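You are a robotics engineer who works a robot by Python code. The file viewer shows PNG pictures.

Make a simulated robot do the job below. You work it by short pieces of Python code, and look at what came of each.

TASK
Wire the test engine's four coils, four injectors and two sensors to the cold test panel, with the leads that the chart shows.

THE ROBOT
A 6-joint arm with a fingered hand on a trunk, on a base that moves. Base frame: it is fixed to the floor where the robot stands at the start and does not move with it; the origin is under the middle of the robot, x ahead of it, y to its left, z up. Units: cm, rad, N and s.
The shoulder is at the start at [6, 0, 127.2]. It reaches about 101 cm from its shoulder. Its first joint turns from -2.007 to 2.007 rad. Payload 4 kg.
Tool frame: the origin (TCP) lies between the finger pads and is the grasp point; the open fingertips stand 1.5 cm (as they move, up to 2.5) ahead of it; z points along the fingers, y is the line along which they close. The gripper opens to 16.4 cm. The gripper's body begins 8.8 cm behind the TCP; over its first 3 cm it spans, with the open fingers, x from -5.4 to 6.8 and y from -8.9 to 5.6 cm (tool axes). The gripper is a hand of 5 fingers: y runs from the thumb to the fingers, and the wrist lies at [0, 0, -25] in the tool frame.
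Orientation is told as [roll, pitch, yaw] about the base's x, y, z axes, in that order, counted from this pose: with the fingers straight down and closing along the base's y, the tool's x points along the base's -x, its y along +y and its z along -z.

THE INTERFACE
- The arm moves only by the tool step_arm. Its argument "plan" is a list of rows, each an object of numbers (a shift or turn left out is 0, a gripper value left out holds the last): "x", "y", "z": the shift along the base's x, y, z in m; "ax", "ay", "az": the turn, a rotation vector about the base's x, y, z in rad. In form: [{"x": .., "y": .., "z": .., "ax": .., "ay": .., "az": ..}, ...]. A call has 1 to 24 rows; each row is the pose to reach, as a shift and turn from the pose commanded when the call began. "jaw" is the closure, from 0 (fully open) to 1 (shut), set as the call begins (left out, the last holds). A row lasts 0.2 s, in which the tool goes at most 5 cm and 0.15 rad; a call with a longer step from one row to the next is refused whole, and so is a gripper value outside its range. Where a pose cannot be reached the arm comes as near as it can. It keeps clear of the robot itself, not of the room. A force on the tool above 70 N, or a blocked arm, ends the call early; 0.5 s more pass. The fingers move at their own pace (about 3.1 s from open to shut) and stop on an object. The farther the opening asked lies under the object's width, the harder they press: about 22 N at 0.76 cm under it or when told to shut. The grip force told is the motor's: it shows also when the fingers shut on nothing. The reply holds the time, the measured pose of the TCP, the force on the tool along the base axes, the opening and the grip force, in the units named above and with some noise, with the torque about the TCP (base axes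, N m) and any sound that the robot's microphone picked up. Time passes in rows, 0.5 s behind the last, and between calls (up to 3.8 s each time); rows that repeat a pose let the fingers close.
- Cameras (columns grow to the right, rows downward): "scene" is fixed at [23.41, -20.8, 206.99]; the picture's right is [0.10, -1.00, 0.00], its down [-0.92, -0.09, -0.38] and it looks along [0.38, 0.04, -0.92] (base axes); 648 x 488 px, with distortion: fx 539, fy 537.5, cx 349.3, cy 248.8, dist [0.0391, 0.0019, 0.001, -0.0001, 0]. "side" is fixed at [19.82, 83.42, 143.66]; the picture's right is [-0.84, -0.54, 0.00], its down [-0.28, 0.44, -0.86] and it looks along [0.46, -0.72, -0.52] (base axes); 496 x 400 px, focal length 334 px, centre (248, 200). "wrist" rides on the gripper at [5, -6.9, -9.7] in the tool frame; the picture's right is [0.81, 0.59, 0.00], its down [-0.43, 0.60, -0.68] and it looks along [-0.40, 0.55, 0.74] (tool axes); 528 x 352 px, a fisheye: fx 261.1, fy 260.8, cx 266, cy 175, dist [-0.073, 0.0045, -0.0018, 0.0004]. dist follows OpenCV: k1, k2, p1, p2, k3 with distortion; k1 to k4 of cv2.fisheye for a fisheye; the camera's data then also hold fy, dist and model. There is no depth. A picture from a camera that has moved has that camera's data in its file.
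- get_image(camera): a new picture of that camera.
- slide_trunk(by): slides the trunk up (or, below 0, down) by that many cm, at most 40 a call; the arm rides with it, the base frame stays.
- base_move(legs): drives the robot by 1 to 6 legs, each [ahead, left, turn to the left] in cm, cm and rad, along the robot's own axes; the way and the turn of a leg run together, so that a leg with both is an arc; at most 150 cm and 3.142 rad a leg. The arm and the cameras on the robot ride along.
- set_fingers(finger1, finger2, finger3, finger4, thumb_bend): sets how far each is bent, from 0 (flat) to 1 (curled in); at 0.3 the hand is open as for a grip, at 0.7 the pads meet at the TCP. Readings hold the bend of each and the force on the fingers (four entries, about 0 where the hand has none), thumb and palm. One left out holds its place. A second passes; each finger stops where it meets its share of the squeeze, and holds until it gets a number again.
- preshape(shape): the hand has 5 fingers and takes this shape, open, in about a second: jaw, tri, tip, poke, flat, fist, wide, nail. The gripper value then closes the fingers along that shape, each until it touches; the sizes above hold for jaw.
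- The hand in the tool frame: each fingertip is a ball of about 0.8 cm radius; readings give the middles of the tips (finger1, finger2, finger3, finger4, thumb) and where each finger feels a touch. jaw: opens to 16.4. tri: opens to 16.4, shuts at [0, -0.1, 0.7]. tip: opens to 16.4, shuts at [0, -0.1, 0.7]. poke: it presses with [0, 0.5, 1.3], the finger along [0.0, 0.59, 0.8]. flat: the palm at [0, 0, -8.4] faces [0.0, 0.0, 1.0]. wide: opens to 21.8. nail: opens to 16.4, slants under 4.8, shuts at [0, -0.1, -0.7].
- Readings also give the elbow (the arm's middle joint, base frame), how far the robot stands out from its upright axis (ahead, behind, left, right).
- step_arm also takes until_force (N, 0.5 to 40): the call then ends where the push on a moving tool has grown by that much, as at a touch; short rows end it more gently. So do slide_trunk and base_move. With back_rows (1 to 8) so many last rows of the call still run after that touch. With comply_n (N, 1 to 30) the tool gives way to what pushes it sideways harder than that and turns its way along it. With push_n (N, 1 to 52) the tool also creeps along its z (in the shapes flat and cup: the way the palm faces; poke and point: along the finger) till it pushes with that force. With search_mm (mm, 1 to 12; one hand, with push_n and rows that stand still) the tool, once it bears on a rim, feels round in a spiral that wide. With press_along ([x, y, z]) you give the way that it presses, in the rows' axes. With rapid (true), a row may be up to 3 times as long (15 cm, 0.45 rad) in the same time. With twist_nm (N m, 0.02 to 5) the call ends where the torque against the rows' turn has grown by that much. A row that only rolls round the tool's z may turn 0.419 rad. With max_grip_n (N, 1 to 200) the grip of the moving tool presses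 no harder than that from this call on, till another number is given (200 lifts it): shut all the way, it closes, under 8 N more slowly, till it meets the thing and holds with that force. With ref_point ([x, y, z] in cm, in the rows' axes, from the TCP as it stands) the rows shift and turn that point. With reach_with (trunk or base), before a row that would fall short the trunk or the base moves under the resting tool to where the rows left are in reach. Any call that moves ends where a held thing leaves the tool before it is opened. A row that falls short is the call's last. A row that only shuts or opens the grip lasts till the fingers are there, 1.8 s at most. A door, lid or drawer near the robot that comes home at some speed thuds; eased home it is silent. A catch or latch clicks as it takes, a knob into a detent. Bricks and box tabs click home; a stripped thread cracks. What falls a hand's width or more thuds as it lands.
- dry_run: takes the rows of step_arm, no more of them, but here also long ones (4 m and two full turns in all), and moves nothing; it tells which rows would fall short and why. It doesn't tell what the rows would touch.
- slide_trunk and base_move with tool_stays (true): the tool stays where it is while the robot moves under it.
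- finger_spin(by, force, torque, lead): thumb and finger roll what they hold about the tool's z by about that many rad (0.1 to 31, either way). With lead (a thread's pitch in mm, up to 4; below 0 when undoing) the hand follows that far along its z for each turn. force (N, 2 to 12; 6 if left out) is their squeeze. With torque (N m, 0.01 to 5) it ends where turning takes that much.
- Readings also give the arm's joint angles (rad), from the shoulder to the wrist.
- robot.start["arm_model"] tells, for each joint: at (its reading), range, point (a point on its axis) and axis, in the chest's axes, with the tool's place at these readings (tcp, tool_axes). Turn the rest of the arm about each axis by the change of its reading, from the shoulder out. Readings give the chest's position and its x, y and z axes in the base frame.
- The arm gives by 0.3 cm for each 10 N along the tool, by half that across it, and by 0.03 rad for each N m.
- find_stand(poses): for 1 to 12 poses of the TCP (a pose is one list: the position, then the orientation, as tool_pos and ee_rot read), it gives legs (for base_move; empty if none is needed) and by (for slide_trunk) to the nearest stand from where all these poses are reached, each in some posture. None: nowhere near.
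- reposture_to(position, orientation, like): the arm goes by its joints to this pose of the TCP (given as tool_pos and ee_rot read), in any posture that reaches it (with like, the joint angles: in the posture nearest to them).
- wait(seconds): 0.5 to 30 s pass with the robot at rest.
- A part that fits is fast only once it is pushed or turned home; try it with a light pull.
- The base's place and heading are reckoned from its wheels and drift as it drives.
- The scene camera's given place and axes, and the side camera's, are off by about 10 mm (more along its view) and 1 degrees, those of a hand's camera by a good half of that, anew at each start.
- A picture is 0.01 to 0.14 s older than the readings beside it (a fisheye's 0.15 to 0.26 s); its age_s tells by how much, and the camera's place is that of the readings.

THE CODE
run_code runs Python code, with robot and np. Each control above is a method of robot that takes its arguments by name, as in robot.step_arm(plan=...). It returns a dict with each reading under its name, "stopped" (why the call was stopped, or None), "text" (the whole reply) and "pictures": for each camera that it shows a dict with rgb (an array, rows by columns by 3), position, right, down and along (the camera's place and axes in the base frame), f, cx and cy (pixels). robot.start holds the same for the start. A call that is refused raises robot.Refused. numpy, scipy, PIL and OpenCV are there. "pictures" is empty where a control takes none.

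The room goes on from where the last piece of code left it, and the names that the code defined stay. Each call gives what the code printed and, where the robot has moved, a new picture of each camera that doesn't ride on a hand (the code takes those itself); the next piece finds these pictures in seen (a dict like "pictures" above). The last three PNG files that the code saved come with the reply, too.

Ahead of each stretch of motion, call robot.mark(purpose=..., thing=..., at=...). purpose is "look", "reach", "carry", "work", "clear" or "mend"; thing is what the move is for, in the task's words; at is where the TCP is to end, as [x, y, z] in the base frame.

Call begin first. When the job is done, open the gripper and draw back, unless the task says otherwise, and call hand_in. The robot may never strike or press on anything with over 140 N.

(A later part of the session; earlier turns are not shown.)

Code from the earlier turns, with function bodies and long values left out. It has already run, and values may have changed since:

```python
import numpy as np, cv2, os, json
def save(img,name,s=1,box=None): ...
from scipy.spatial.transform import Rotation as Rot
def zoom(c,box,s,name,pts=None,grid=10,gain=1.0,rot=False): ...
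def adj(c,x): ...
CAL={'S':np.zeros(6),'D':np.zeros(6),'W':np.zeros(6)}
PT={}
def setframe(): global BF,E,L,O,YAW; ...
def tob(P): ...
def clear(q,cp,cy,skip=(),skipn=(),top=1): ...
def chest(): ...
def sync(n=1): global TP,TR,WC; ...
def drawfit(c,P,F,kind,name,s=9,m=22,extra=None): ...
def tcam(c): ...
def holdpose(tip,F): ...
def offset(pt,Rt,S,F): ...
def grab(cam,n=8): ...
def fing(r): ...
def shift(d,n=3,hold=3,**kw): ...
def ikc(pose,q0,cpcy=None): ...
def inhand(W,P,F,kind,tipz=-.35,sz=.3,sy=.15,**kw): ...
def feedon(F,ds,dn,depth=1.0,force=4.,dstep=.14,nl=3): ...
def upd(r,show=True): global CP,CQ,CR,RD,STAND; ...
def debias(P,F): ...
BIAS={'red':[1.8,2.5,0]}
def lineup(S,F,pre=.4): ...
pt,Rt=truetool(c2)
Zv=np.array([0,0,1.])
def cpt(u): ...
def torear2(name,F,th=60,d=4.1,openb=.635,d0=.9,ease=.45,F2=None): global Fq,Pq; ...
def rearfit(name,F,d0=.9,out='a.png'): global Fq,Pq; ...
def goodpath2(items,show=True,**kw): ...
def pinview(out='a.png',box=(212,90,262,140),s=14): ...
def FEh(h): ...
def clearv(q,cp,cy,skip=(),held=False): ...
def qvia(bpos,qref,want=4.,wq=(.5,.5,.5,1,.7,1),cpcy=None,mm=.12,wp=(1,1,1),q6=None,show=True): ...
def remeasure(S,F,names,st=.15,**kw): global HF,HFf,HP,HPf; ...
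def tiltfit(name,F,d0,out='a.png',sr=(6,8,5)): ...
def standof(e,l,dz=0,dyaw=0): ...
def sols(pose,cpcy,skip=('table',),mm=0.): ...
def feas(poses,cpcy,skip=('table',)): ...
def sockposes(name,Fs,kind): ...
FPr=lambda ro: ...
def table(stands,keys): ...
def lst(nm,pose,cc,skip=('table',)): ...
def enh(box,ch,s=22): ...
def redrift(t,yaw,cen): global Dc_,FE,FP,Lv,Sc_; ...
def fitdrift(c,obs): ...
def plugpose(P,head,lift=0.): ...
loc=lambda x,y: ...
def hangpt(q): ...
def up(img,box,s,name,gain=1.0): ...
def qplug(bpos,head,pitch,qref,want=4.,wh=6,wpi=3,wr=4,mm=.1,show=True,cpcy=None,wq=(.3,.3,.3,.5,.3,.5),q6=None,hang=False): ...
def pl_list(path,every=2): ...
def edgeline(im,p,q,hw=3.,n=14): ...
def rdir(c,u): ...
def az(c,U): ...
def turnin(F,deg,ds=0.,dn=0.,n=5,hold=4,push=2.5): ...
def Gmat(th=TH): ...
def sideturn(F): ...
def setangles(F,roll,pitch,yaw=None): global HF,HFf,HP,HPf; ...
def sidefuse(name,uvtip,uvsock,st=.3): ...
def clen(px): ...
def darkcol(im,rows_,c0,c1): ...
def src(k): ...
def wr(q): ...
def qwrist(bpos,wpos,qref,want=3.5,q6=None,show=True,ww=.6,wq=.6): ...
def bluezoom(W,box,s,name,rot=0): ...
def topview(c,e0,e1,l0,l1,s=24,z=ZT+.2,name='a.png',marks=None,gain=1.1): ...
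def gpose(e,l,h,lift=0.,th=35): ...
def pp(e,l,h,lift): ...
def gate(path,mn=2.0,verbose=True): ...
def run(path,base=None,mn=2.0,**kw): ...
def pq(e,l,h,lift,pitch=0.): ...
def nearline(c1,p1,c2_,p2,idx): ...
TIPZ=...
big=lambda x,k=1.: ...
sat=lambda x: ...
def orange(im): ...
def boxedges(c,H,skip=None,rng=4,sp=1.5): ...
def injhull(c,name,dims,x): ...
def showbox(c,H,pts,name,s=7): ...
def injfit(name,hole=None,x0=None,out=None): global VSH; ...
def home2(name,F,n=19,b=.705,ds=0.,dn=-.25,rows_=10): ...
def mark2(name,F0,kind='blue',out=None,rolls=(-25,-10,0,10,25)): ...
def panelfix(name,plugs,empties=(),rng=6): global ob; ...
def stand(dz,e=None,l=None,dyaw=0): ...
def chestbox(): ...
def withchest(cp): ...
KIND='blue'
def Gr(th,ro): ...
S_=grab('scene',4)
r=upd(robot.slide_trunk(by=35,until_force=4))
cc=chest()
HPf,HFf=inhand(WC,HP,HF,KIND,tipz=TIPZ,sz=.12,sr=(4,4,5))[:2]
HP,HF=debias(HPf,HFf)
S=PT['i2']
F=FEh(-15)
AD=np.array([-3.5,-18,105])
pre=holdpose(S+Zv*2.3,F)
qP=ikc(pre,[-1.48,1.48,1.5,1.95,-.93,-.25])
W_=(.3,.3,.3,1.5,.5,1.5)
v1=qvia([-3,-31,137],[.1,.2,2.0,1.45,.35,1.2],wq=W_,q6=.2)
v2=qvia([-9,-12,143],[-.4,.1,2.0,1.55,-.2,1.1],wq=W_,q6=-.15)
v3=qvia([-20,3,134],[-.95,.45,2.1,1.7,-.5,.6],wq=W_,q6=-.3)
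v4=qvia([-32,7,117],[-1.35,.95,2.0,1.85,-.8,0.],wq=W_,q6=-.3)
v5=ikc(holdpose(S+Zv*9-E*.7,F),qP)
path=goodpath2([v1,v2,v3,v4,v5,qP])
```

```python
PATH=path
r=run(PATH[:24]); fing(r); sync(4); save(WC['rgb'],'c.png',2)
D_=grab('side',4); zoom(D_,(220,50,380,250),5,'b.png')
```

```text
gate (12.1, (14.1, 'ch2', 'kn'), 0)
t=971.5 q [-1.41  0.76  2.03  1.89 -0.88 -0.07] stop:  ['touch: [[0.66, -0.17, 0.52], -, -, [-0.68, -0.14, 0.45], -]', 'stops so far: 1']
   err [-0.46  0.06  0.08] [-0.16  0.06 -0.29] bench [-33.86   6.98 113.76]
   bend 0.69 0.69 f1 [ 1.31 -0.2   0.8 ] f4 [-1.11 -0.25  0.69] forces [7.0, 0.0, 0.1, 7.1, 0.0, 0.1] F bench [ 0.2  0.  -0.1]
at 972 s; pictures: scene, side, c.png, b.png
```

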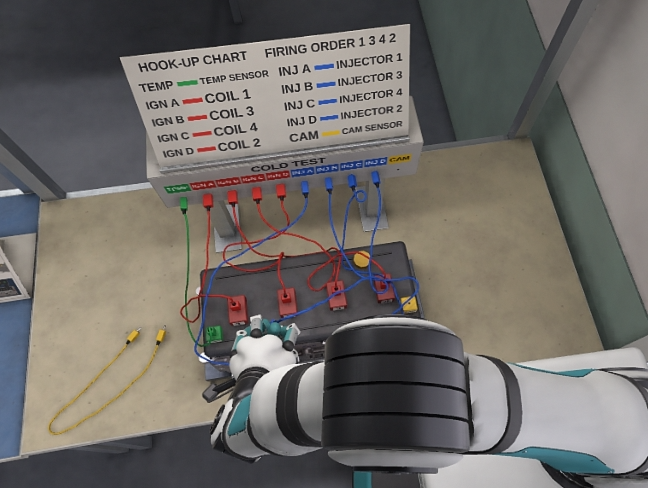

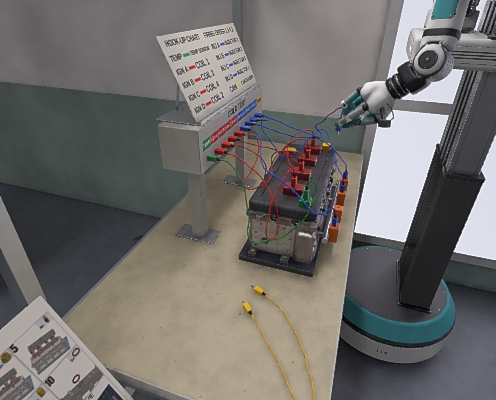

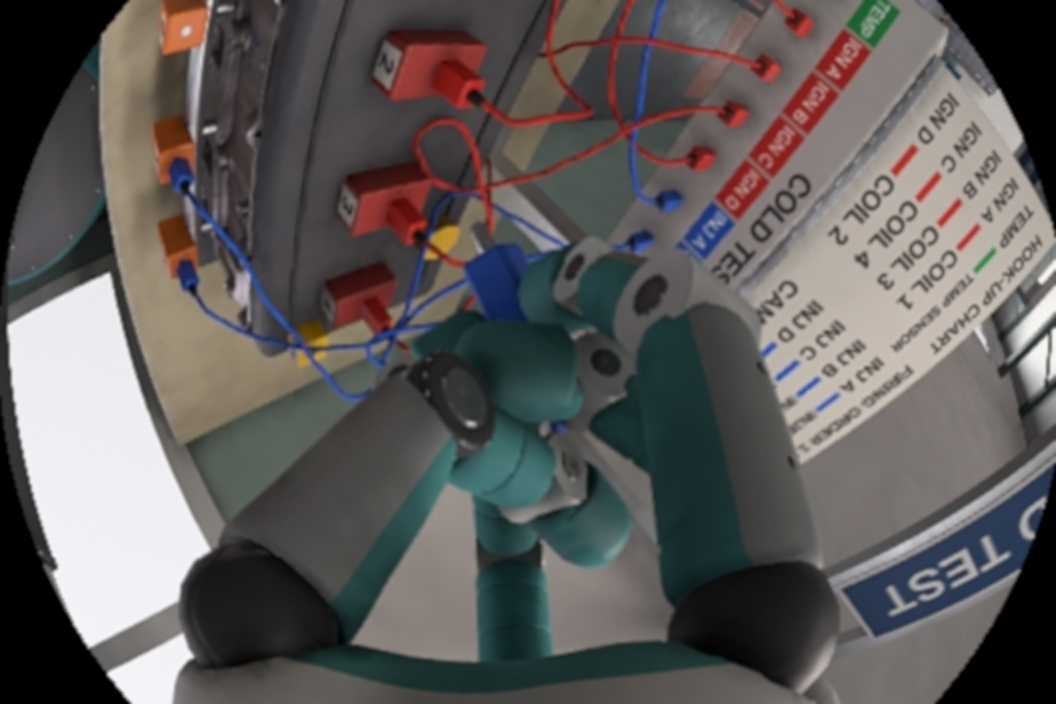

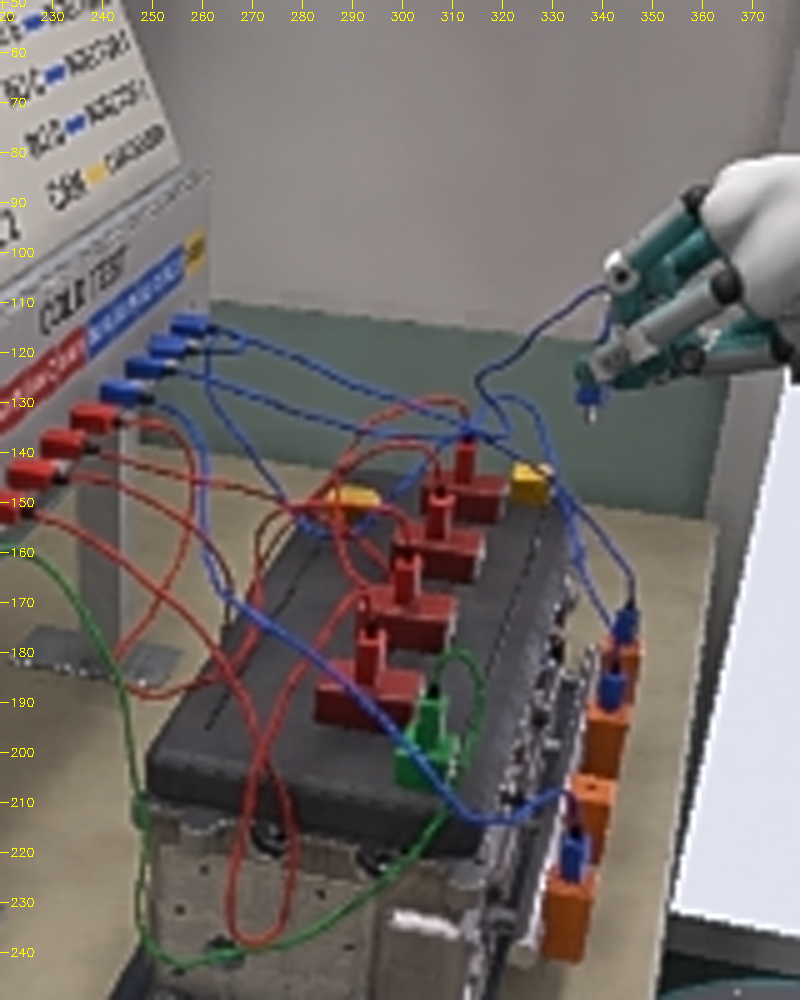

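```python
S_=grab('scene',12); Sc_=adj(S_,CAL['S']); D_=grab('side',12); Dc_=adj(D_,CAL['D']); sync(10)
zoom(S_,(270,165,430,330),7,'a.png'); zoom(D_,(280,100,350,165),15,'b.png'); zoom(WC,(130,90,290,220),7,'c.png',gain=1.2)
```

```text
at 972 s; pictures: a.png, b.png, c.png
```

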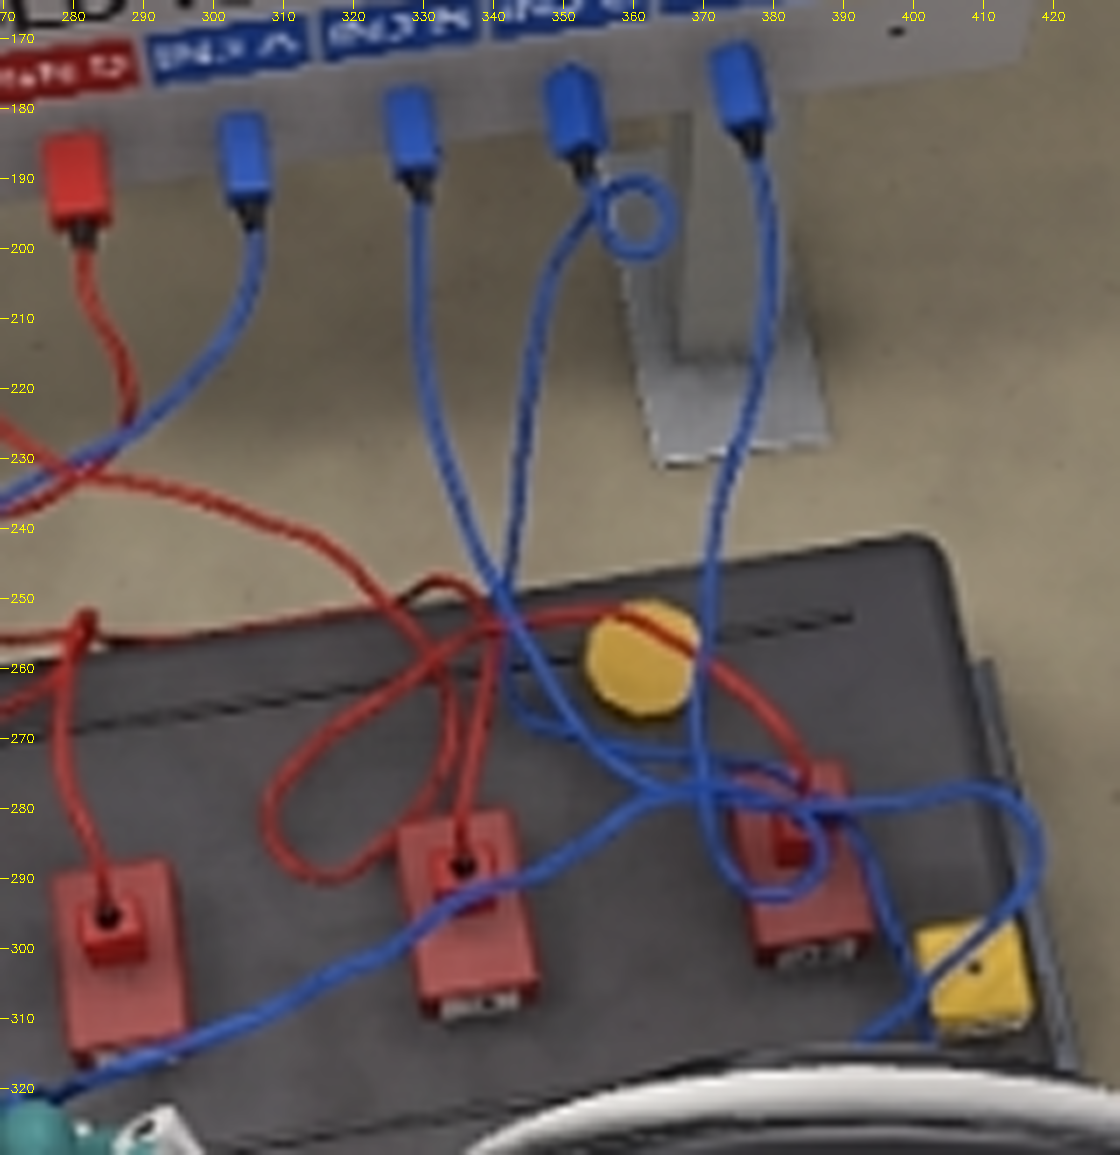

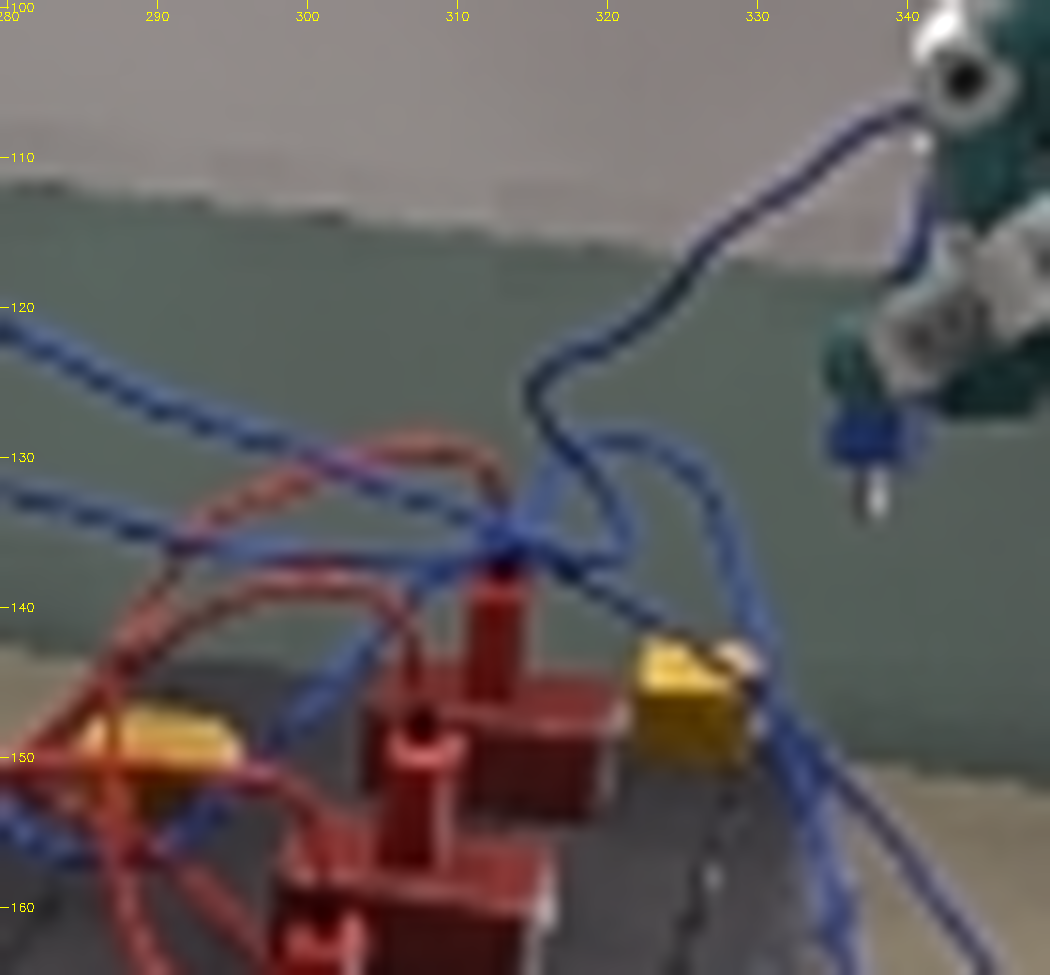

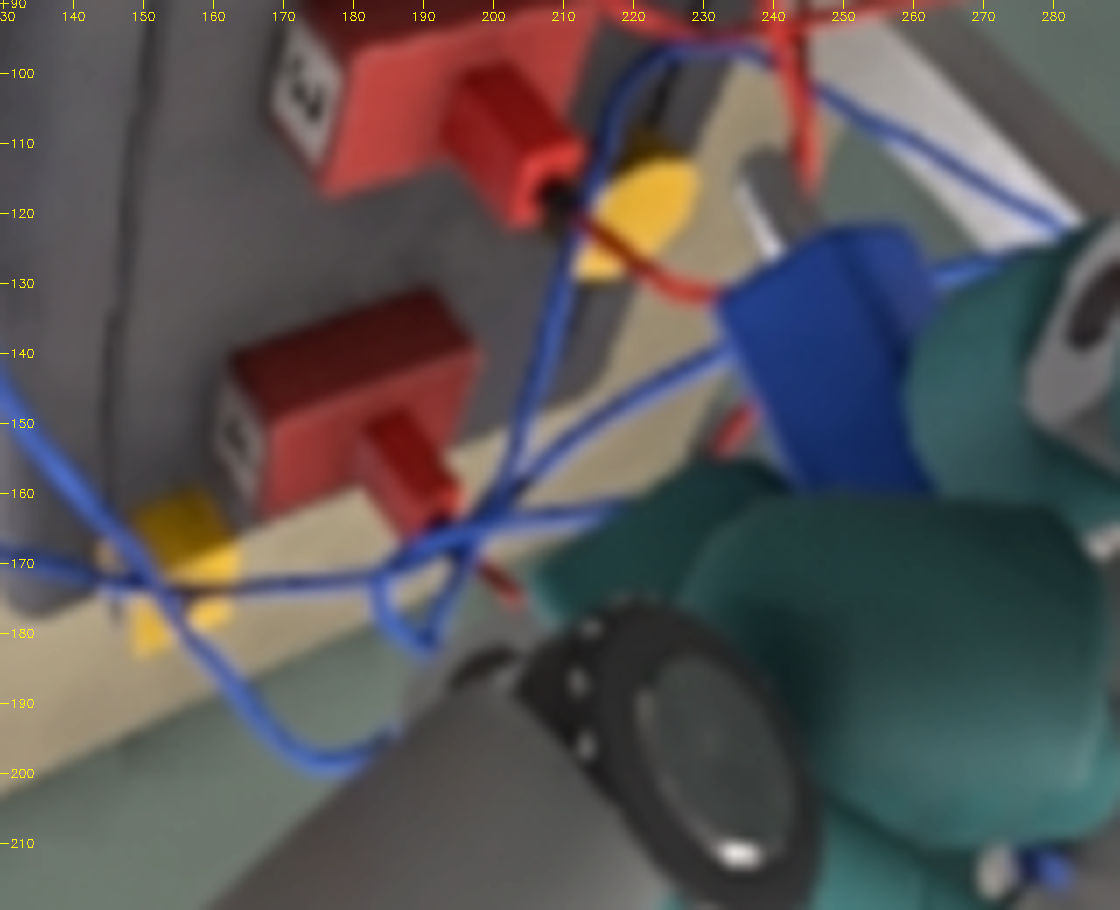

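```python
HPf,HFf=inhand(WC,HP,HF,KIND,tipz=TIPZ,sz=.12,sr=(4,4,5))[:2]; HP,HF=debias(HPf,HFf)
qP=ikc(holdpose(S+Zv*2.3,F),qP); v5=ikc(holdpose(S+Zv*9-E*.7,F),qP)
path=goodpath2([v5,qP]); r=run(path); fing(r); sync(10)
HPf,HFf=inhand(WC,HP,HF,KIND,tipz=TIPZ,sz=.12,sr=(4,4,5))[:2]; HP,HF=debias(HPf,HFf)
drawfit(tcam(WC),HPf,HFf,KIND,'a.png',8); save(WC['rgb'],'c.png',2)
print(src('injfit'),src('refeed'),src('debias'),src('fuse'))
```

```text
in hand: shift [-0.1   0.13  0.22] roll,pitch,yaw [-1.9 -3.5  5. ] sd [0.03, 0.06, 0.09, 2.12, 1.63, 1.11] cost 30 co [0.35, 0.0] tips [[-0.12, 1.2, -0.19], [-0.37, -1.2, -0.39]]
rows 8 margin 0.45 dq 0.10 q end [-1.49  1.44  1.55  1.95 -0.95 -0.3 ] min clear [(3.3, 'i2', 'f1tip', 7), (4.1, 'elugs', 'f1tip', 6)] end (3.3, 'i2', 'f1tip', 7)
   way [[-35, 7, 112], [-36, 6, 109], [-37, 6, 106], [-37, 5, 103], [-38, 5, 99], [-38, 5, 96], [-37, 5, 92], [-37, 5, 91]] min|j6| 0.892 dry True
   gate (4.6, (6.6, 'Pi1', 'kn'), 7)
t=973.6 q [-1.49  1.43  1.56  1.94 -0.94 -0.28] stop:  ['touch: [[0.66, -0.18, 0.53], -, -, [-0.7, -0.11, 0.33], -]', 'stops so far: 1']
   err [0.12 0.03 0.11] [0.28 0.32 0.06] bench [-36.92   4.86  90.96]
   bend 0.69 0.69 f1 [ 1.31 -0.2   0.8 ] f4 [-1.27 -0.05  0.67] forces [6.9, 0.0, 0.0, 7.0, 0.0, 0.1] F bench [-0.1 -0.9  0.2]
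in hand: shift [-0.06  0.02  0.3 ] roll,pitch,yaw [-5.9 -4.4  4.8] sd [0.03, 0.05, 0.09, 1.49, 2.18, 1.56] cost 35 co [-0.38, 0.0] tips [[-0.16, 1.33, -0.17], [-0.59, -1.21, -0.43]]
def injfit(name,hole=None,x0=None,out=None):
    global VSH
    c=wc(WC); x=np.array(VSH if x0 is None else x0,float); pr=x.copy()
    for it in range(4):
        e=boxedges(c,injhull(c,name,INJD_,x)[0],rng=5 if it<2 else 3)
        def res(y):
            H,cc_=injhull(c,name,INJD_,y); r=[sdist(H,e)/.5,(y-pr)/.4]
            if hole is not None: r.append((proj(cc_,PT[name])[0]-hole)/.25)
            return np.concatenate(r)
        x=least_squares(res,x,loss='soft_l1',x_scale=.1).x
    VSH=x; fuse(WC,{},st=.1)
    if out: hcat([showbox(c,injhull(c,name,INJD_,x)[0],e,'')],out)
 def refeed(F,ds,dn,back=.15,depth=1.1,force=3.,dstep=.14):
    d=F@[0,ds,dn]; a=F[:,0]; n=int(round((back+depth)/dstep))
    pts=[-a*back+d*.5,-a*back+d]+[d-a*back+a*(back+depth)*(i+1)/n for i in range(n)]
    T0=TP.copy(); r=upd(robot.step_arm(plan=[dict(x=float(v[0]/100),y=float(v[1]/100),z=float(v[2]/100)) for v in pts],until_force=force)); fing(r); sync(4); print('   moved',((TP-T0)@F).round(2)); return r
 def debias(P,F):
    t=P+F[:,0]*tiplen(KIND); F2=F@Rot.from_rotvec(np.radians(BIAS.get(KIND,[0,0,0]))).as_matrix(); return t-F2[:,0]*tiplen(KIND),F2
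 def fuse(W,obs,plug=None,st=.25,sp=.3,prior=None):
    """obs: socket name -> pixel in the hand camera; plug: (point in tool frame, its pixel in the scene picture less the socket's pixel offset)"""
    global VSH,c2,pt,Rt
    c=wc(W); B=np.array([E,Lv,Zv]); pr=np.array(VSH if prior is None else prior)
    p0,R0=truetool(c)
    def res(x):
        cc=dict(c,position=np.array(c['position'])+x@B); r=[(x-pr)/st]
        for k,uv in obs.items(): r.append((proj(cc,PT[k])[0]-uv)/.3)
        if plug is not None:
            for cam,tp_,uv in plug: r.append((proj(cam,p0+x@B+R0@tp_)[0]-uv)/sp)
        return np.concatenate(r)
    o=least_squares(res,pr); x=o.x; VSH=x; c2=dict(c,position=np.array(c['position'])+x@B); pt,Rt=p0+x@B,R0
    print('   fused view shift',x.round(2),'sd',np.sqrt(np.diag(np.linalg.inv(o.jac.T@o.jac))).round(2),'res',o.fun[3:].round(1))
at 974 s; pictures: scene, side, a.png, c.png
```

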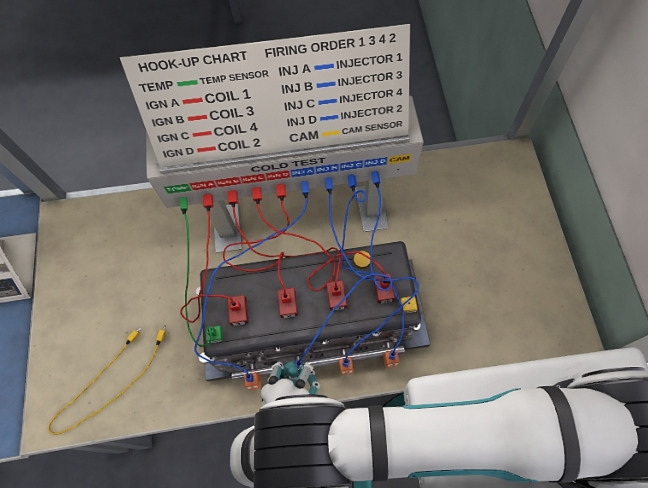

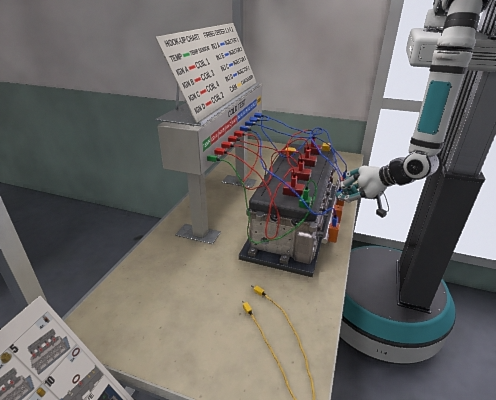

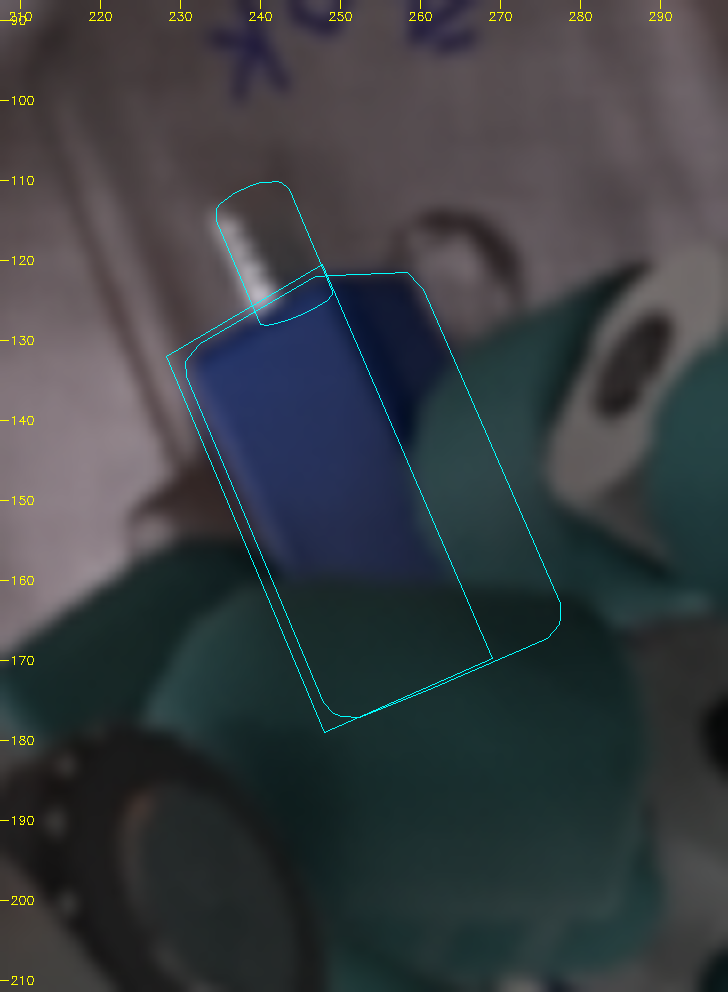

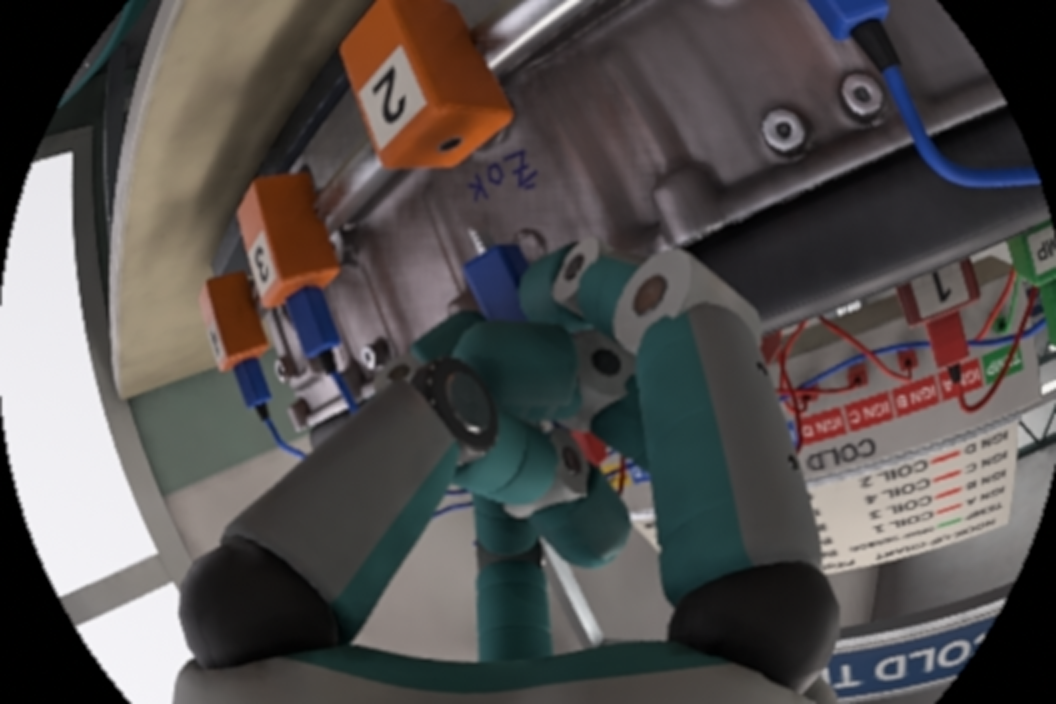

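```python
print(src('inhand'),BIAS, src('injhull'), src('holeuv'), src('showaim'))
print(HP,HPf,np.degrees(Rot.from_matrix(Gmat(np.radians(40)).T@HF).as_rotvec()))
VSH=np.array([.35,-.55,-.05]); injfit('i2',out='b.png'); offset(pt,Rt,S,F)
```

```text
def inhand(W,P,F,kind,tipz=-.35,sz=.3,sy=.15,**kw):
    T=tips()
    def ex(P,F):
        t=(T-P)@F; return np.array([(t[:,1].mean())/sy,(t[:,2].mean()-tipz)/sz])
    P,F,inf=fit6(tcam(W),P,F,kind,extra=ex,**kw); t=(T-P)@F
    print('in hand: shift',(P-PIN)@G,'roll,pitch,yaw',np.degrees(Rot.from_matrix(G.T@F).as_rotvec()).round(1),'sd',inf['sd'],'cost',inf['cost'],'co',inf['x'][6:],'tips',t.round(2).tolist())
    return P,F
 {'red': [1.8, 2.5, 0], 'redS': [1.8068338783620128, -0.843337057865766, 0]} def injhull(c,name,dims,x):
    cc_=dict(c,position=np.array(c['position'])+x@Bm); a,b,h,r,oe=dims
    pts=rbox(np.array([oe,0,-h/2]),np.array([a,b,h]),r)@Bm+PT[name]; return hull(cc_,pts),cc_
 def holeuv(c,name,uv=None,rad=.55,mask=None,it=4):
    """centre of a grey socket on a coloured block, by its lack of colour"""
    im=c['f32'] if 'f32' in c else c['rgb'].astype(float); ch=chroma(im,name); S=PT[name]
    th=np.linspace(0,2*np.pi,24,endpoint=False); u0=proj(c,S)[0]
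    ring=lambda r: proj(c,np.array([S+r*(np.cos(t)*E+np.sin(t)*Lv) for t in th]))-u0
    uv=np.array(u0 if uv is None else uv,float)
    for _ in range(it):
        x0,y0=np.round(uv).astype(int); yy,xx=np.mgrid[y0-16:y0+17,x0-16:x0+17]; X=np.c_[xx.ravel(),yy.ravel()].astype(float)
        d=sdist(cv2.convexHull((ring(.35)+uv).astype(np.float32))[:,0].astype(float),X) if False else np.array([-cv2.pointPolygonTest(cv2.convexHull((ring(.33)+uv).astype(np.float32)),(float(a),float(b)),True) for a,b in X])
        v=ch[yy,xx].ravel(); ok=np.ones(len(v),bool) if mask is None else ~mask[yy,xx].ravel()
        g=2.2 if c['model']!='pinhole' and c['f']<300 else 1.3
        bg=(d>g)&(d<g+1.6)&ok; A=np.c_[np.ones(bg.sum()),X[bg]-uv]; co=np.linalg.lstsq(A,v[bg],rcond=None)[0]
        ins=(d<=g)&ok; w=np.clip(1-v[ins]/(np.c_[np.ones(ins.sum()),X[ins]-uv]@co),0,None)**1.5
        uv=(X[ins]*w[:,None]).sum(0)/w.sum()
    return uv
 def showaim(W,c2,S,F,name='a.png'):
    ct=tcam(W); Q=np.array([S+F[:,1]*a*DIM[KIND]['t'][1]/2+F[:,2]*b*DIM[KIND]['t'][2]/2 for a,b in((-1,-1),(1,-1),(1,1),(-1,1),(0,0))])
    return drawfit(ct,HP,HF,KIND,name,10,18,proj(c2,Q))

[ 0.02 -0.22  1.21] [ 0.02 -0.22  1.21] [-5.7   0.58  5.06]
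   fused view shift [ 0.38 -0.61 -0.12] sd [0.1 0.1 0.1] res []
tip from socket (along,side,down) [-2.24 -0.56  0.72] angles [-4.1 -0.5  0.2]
at 974 s; pictures: b.png
```

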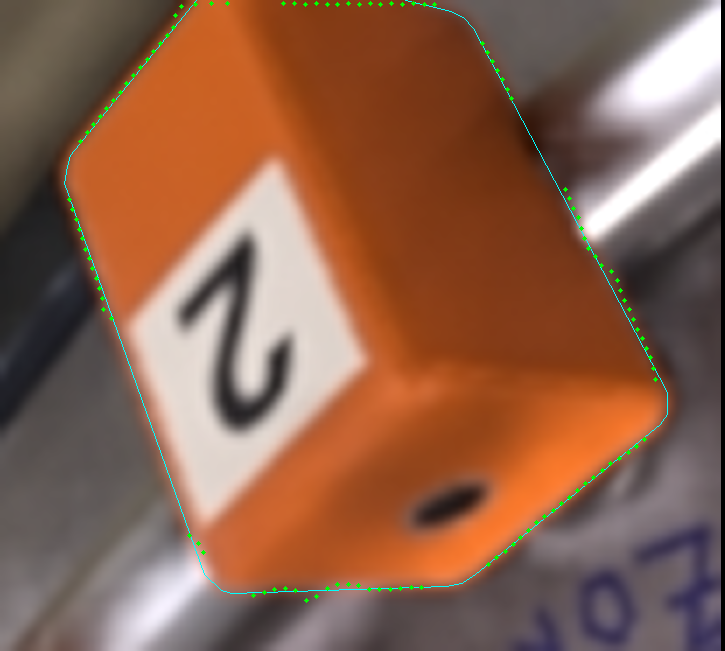

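```python
lineup(S+F[:,2]*.2,F,.6); sync(10)
HPf,HFf=inhand(WC,HP,HF,KIND,tipz=TIPZ,sz=.12,sr=(4,4,5))[:2]; HP,HF=debias(HPf,HFf)
injfit('i2',out='b.png'); offset(pt,Rt,S,F); pinview(box=(205,80,267,140))
```

```text
gate (3.4, (5.4, 'Pi1', 'kn'), 4)
t=975.8 q [-1.48  1.49  1.45  2.03 -0.97 -0.34] stop:  ['touch: [[0.69, -0.22, 0.48], -, -, [-0.77, -0.13, 0.4], -]', 'stops so far: 1']
   err [ 0.27 -0.12 -0.08] [-0.1  -0.26  0.3 ] bench [-36.99   5.4   89.24]
   bend 0.69 0.69 f1 [ 1.31 -0.2   0.8 ] f4 [-1.27 -0.05  0.67] forces [6.9, 0.0, 0.0, 6.9, 0.1, 0.1] F bench [-0.5  0.6  0.4]
in hand: shift [-0.06  0.07  0.36] roll,pitch,yaw [-5.6 -1.3  0.8] sd [0.03, 0.05, 0.08, 1.49, 2.19, 1.49] cost 52 co [-0.53, 0.0] tips [[-0.25, 1.27, -0.26], [-0.48, -1.29, -0.52]]
   fused view shift [ 0.33 -0.57 -0.14] sd [0.1 0.1 0.1] res []
tip from socket (along,side,down) [-0.5  -0.2   0.37] angles [ 0.   3.1 -3.9]
at 976 s; pictures: scene, side, b.png, a.png
```

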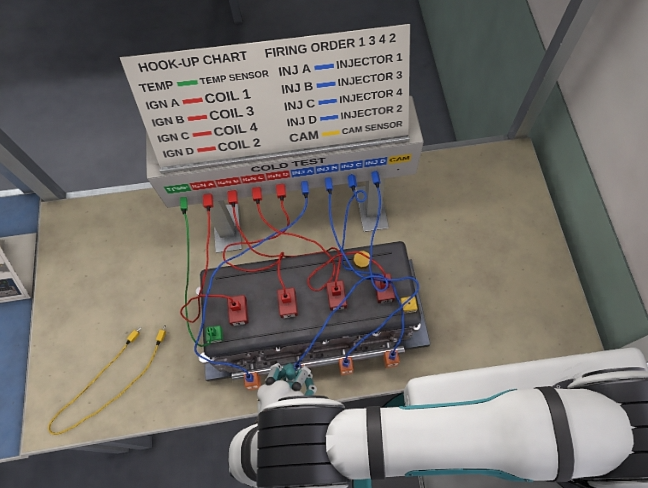

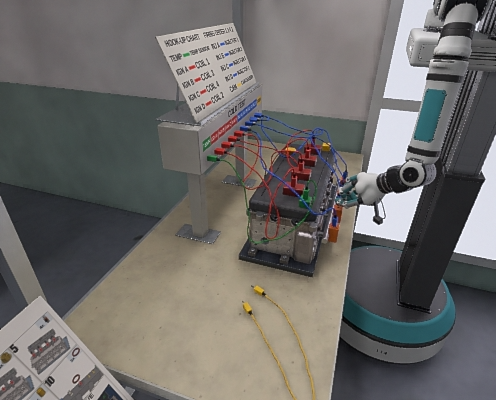

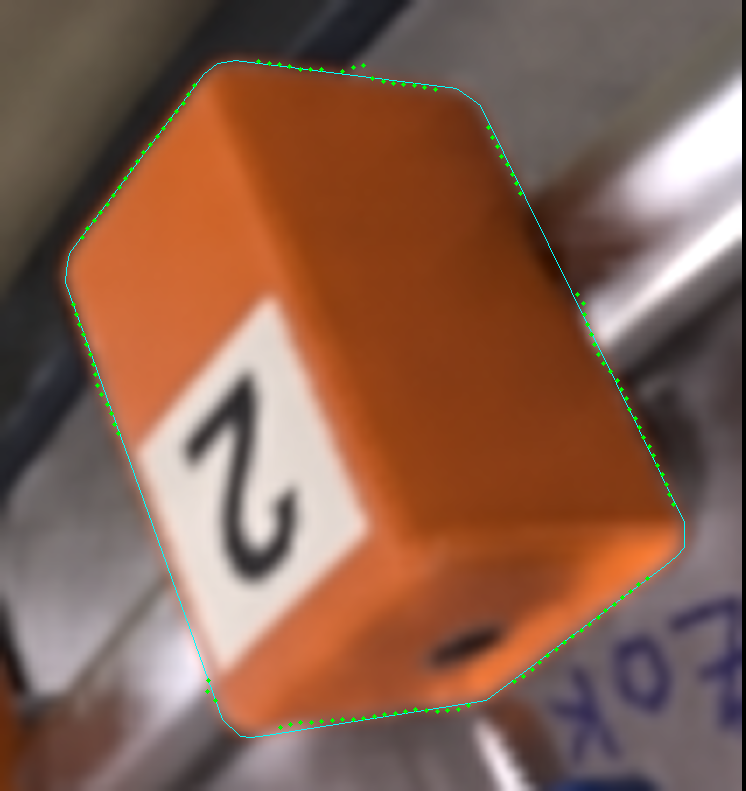

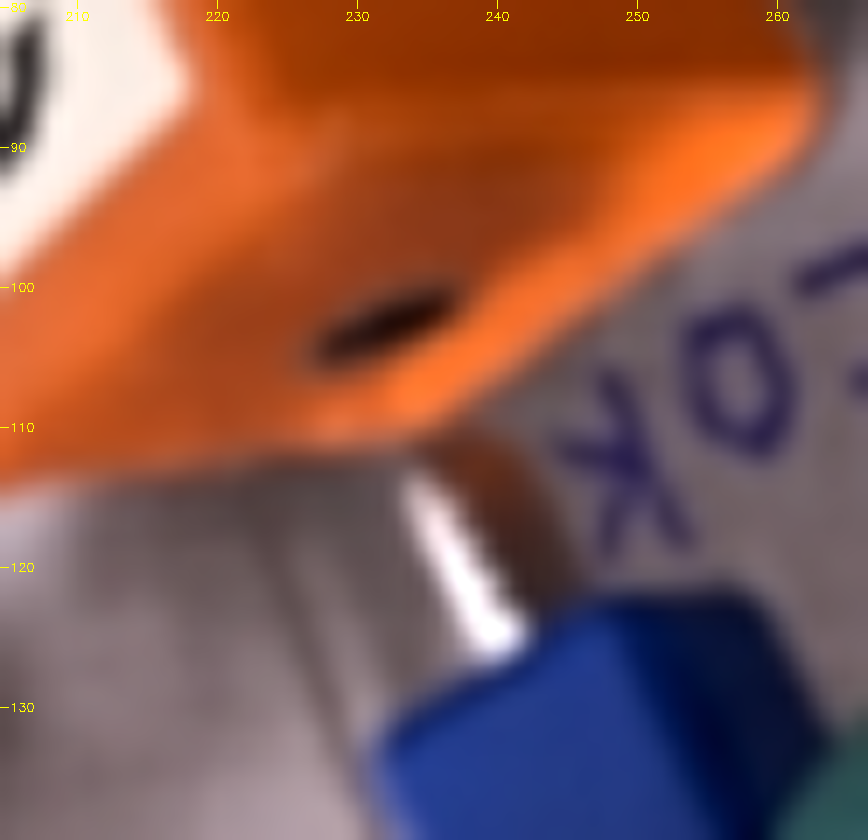

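```python
robot.mark(purpose='work',thing='blue plug into injector 2',at=(TP+F[:,0]*1.4).round(1).tolist())
feedon(F,.15,-.17,1.5,4.5,dstep=.15); sync(10); injfit('i2'); offset(pt,Rt,S,F); pinview(box=(205,90,267,150))
```

```text
t=978.2 q [-1.49  1.52  1.41  2.04 -0.98 -0.35] stop: stopped in row 10: the force on the tool changed by as much as was asked; t ['touch: [[0.74, -0.01, 0.41], -, -, [-0.64, -0.02, 0.31], -]', 'stops so far: 1']
   bend 0.69 0.7 f1 [ 1.28 -0.04  0.67] f4 [-1.24  0.03  0.65] forces [8.2, 0.0, 0.0, 8.1, 0.0, 0.0] F bench [-0.6  0.4  2.3]
   moved [ 1.15  0.31 -0.34]
   fused view shift [ 0.37 -0.71  0.05] sd [0.1 0.1 0.1] res []
tip from socket (along,side,down) [ 0.46 -0.01  0.11] angles [-0.   3.  -3.9]
at 978 s; pictures: scene, side, a.png
```

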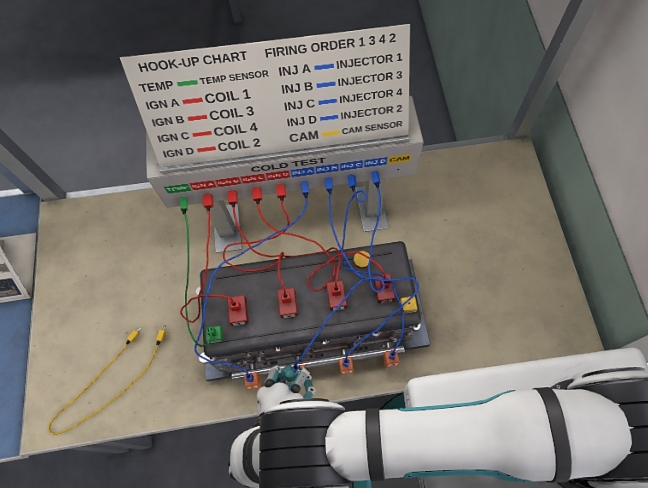

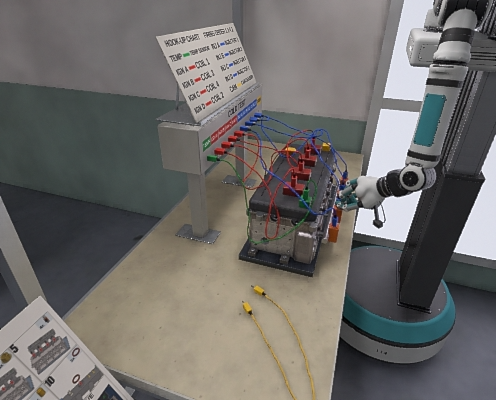

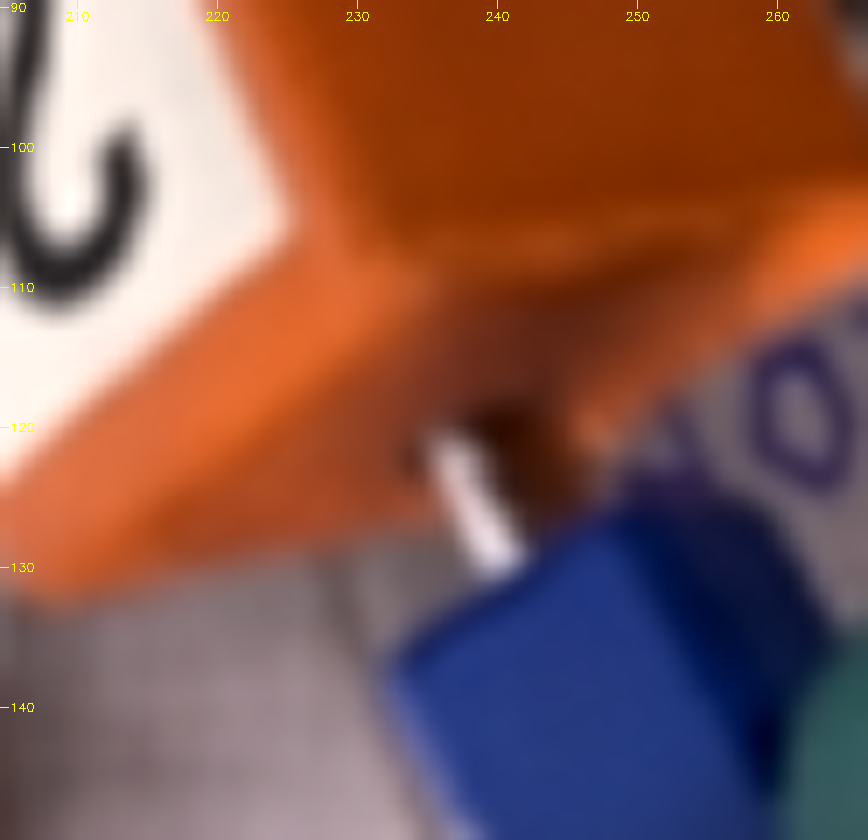

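```python
shift(F@[.5,0,0]); sync(10); injfit('i2'); pinview('b.png',box=(205,95,267,155))
tiltfit('i2',F,.4)
```

```text
t=979.7 q [-1.49  1.53  1.4   2.04 -0.98 -0.35] stop:  ['touch: [[0.82, 0.15, 0.32], -, -, [-0.59, 0.13, 0.29], -]', 'stops so far: 1']
   bend 0.7 0.71 f1 [1.27 0.1  0.67] f4 [-1.18  0.14  0.48] forces [8.3, 0.0, 0.0, 8.7, 0.0, 0.0] F bench [-0.9  0.6  6.8]
   bench [-37.31   5.62  87.82]
   fused view shift [ 0.38 -0.55  0.05] sd [0.1 0.1 0.1] res []
   depth 0.38 off [-0.01  0.01] angles [ 1.2 10.9 -1.9] sd [0.02 0.03 0.03 1.56 2.82 1.89] cost 45 back [-3.11  0.09  0.61] tips mid [-2.19  0.18 -0.16]
at 980 s; pictures: scene, side, b.png, a.png
```

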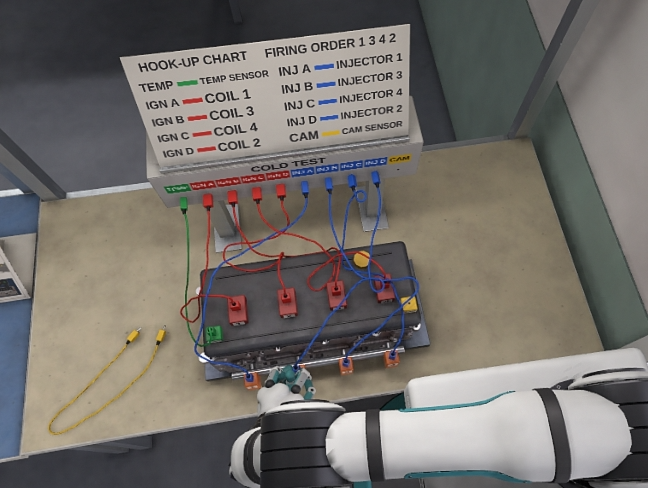

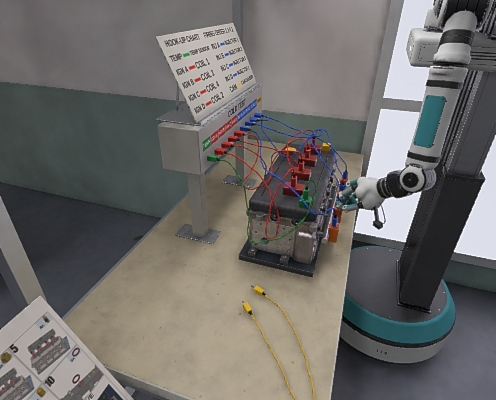

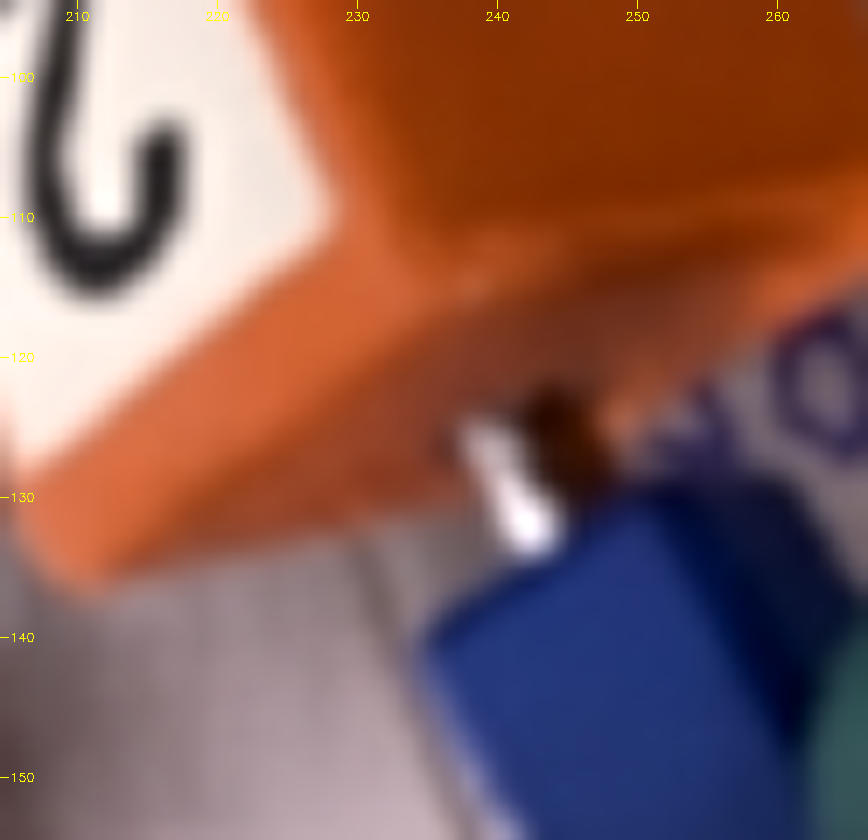

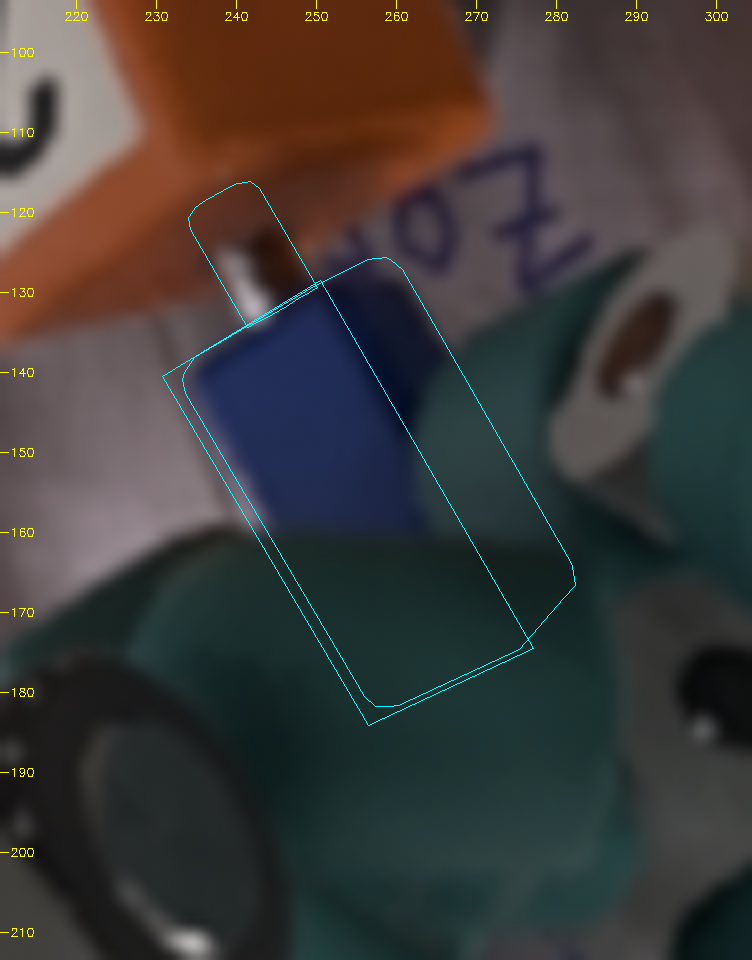

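```python
torear2('i2',F,th=60,d=4.05,openb=.65,d0=.3,ease=.3)
injfit('i2'); rearfit('i2',F,.3); save(WC['rgb'],'c.png',2)
```

```text
t=980.1 q [-1.48  1.52  1.41  2.04 -0.97 -0.35] stop:  ['touch: [[0.76, 0.11, 0.43], -, -, [-0.53, 0.04, 0.34], -]', 'stops so far: 1']
   bend 0.7 0.7 f1 [1.27 0.1  0.67] f4 [-1.23  0.07  0.59] forces [8.7, 0.1, 0.1, 8.2, 0.0, 0.1] F bench [-0.1  0.1  2.5]
   bench [-37.15   5.71  87.99]
t=981.2 q [-1.48  1.52  1.41  2.04 -0.97 -0.35] stop:  ['stops so far: 1']
   bend 0.65 0.65 f1 [ 1.83 -0.46  0.87] f4 [-1.83 -0.49  0.89] forces [0.0, 0.0, 0.0, 0.1, 0.0, 0.0] F bench [-0.1  0.3  0.4]
   fused view shift [ 0.38 -0.55  0.05] sd [0.1 0.1 0.1] res []
rows 4 margin 0.50 dq 0.12 q end [-1.33  1.26  1.76  1.78 -0.54 -0.23] min clear [(1.8, 'i2', 'f4tip', 0), (2.5, 'i2', 'f4tip', 1)] end (2.9, 'engine', 'f2pip', 3)
   gate (3.5, (5.5, 'Pi1', 'kn'), 0)
t=982.5 q [-1.33  1.26  1.76  1.79 -0.54 -0.24] stop:  ['stops so far: 1']
   err [ 0.3   0.11 -0.09] [ 0.02  0.06 -0.23] bench [-36.59   5.33  90.38]
   bend 0.65 0.65 f1 [ 1.83 -0.46  0.87] f4 [-1.72 -0.59  0.9 ] forces [0.1, 0.0, 0.0, 0.1, 0.1, 0.0] F bench [ 0.3 -0.5 -0.7]
   fused view shift [ 0.31 -0.74 -0.08] sd [0.1 0.1 0.1] res []
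   fused view shift [ 0.31 -0.74 -0.08] sd [0.1 0.1 0.1] res []
   plug from nominal [0.02 0.11 0.14] angles [1.89, 1.83, -3.07] cost 25 closed tips from the plug's back [-0.67 -0.27  0.12]
at 982 s; pictures: scene, side, a.png, c.png
```

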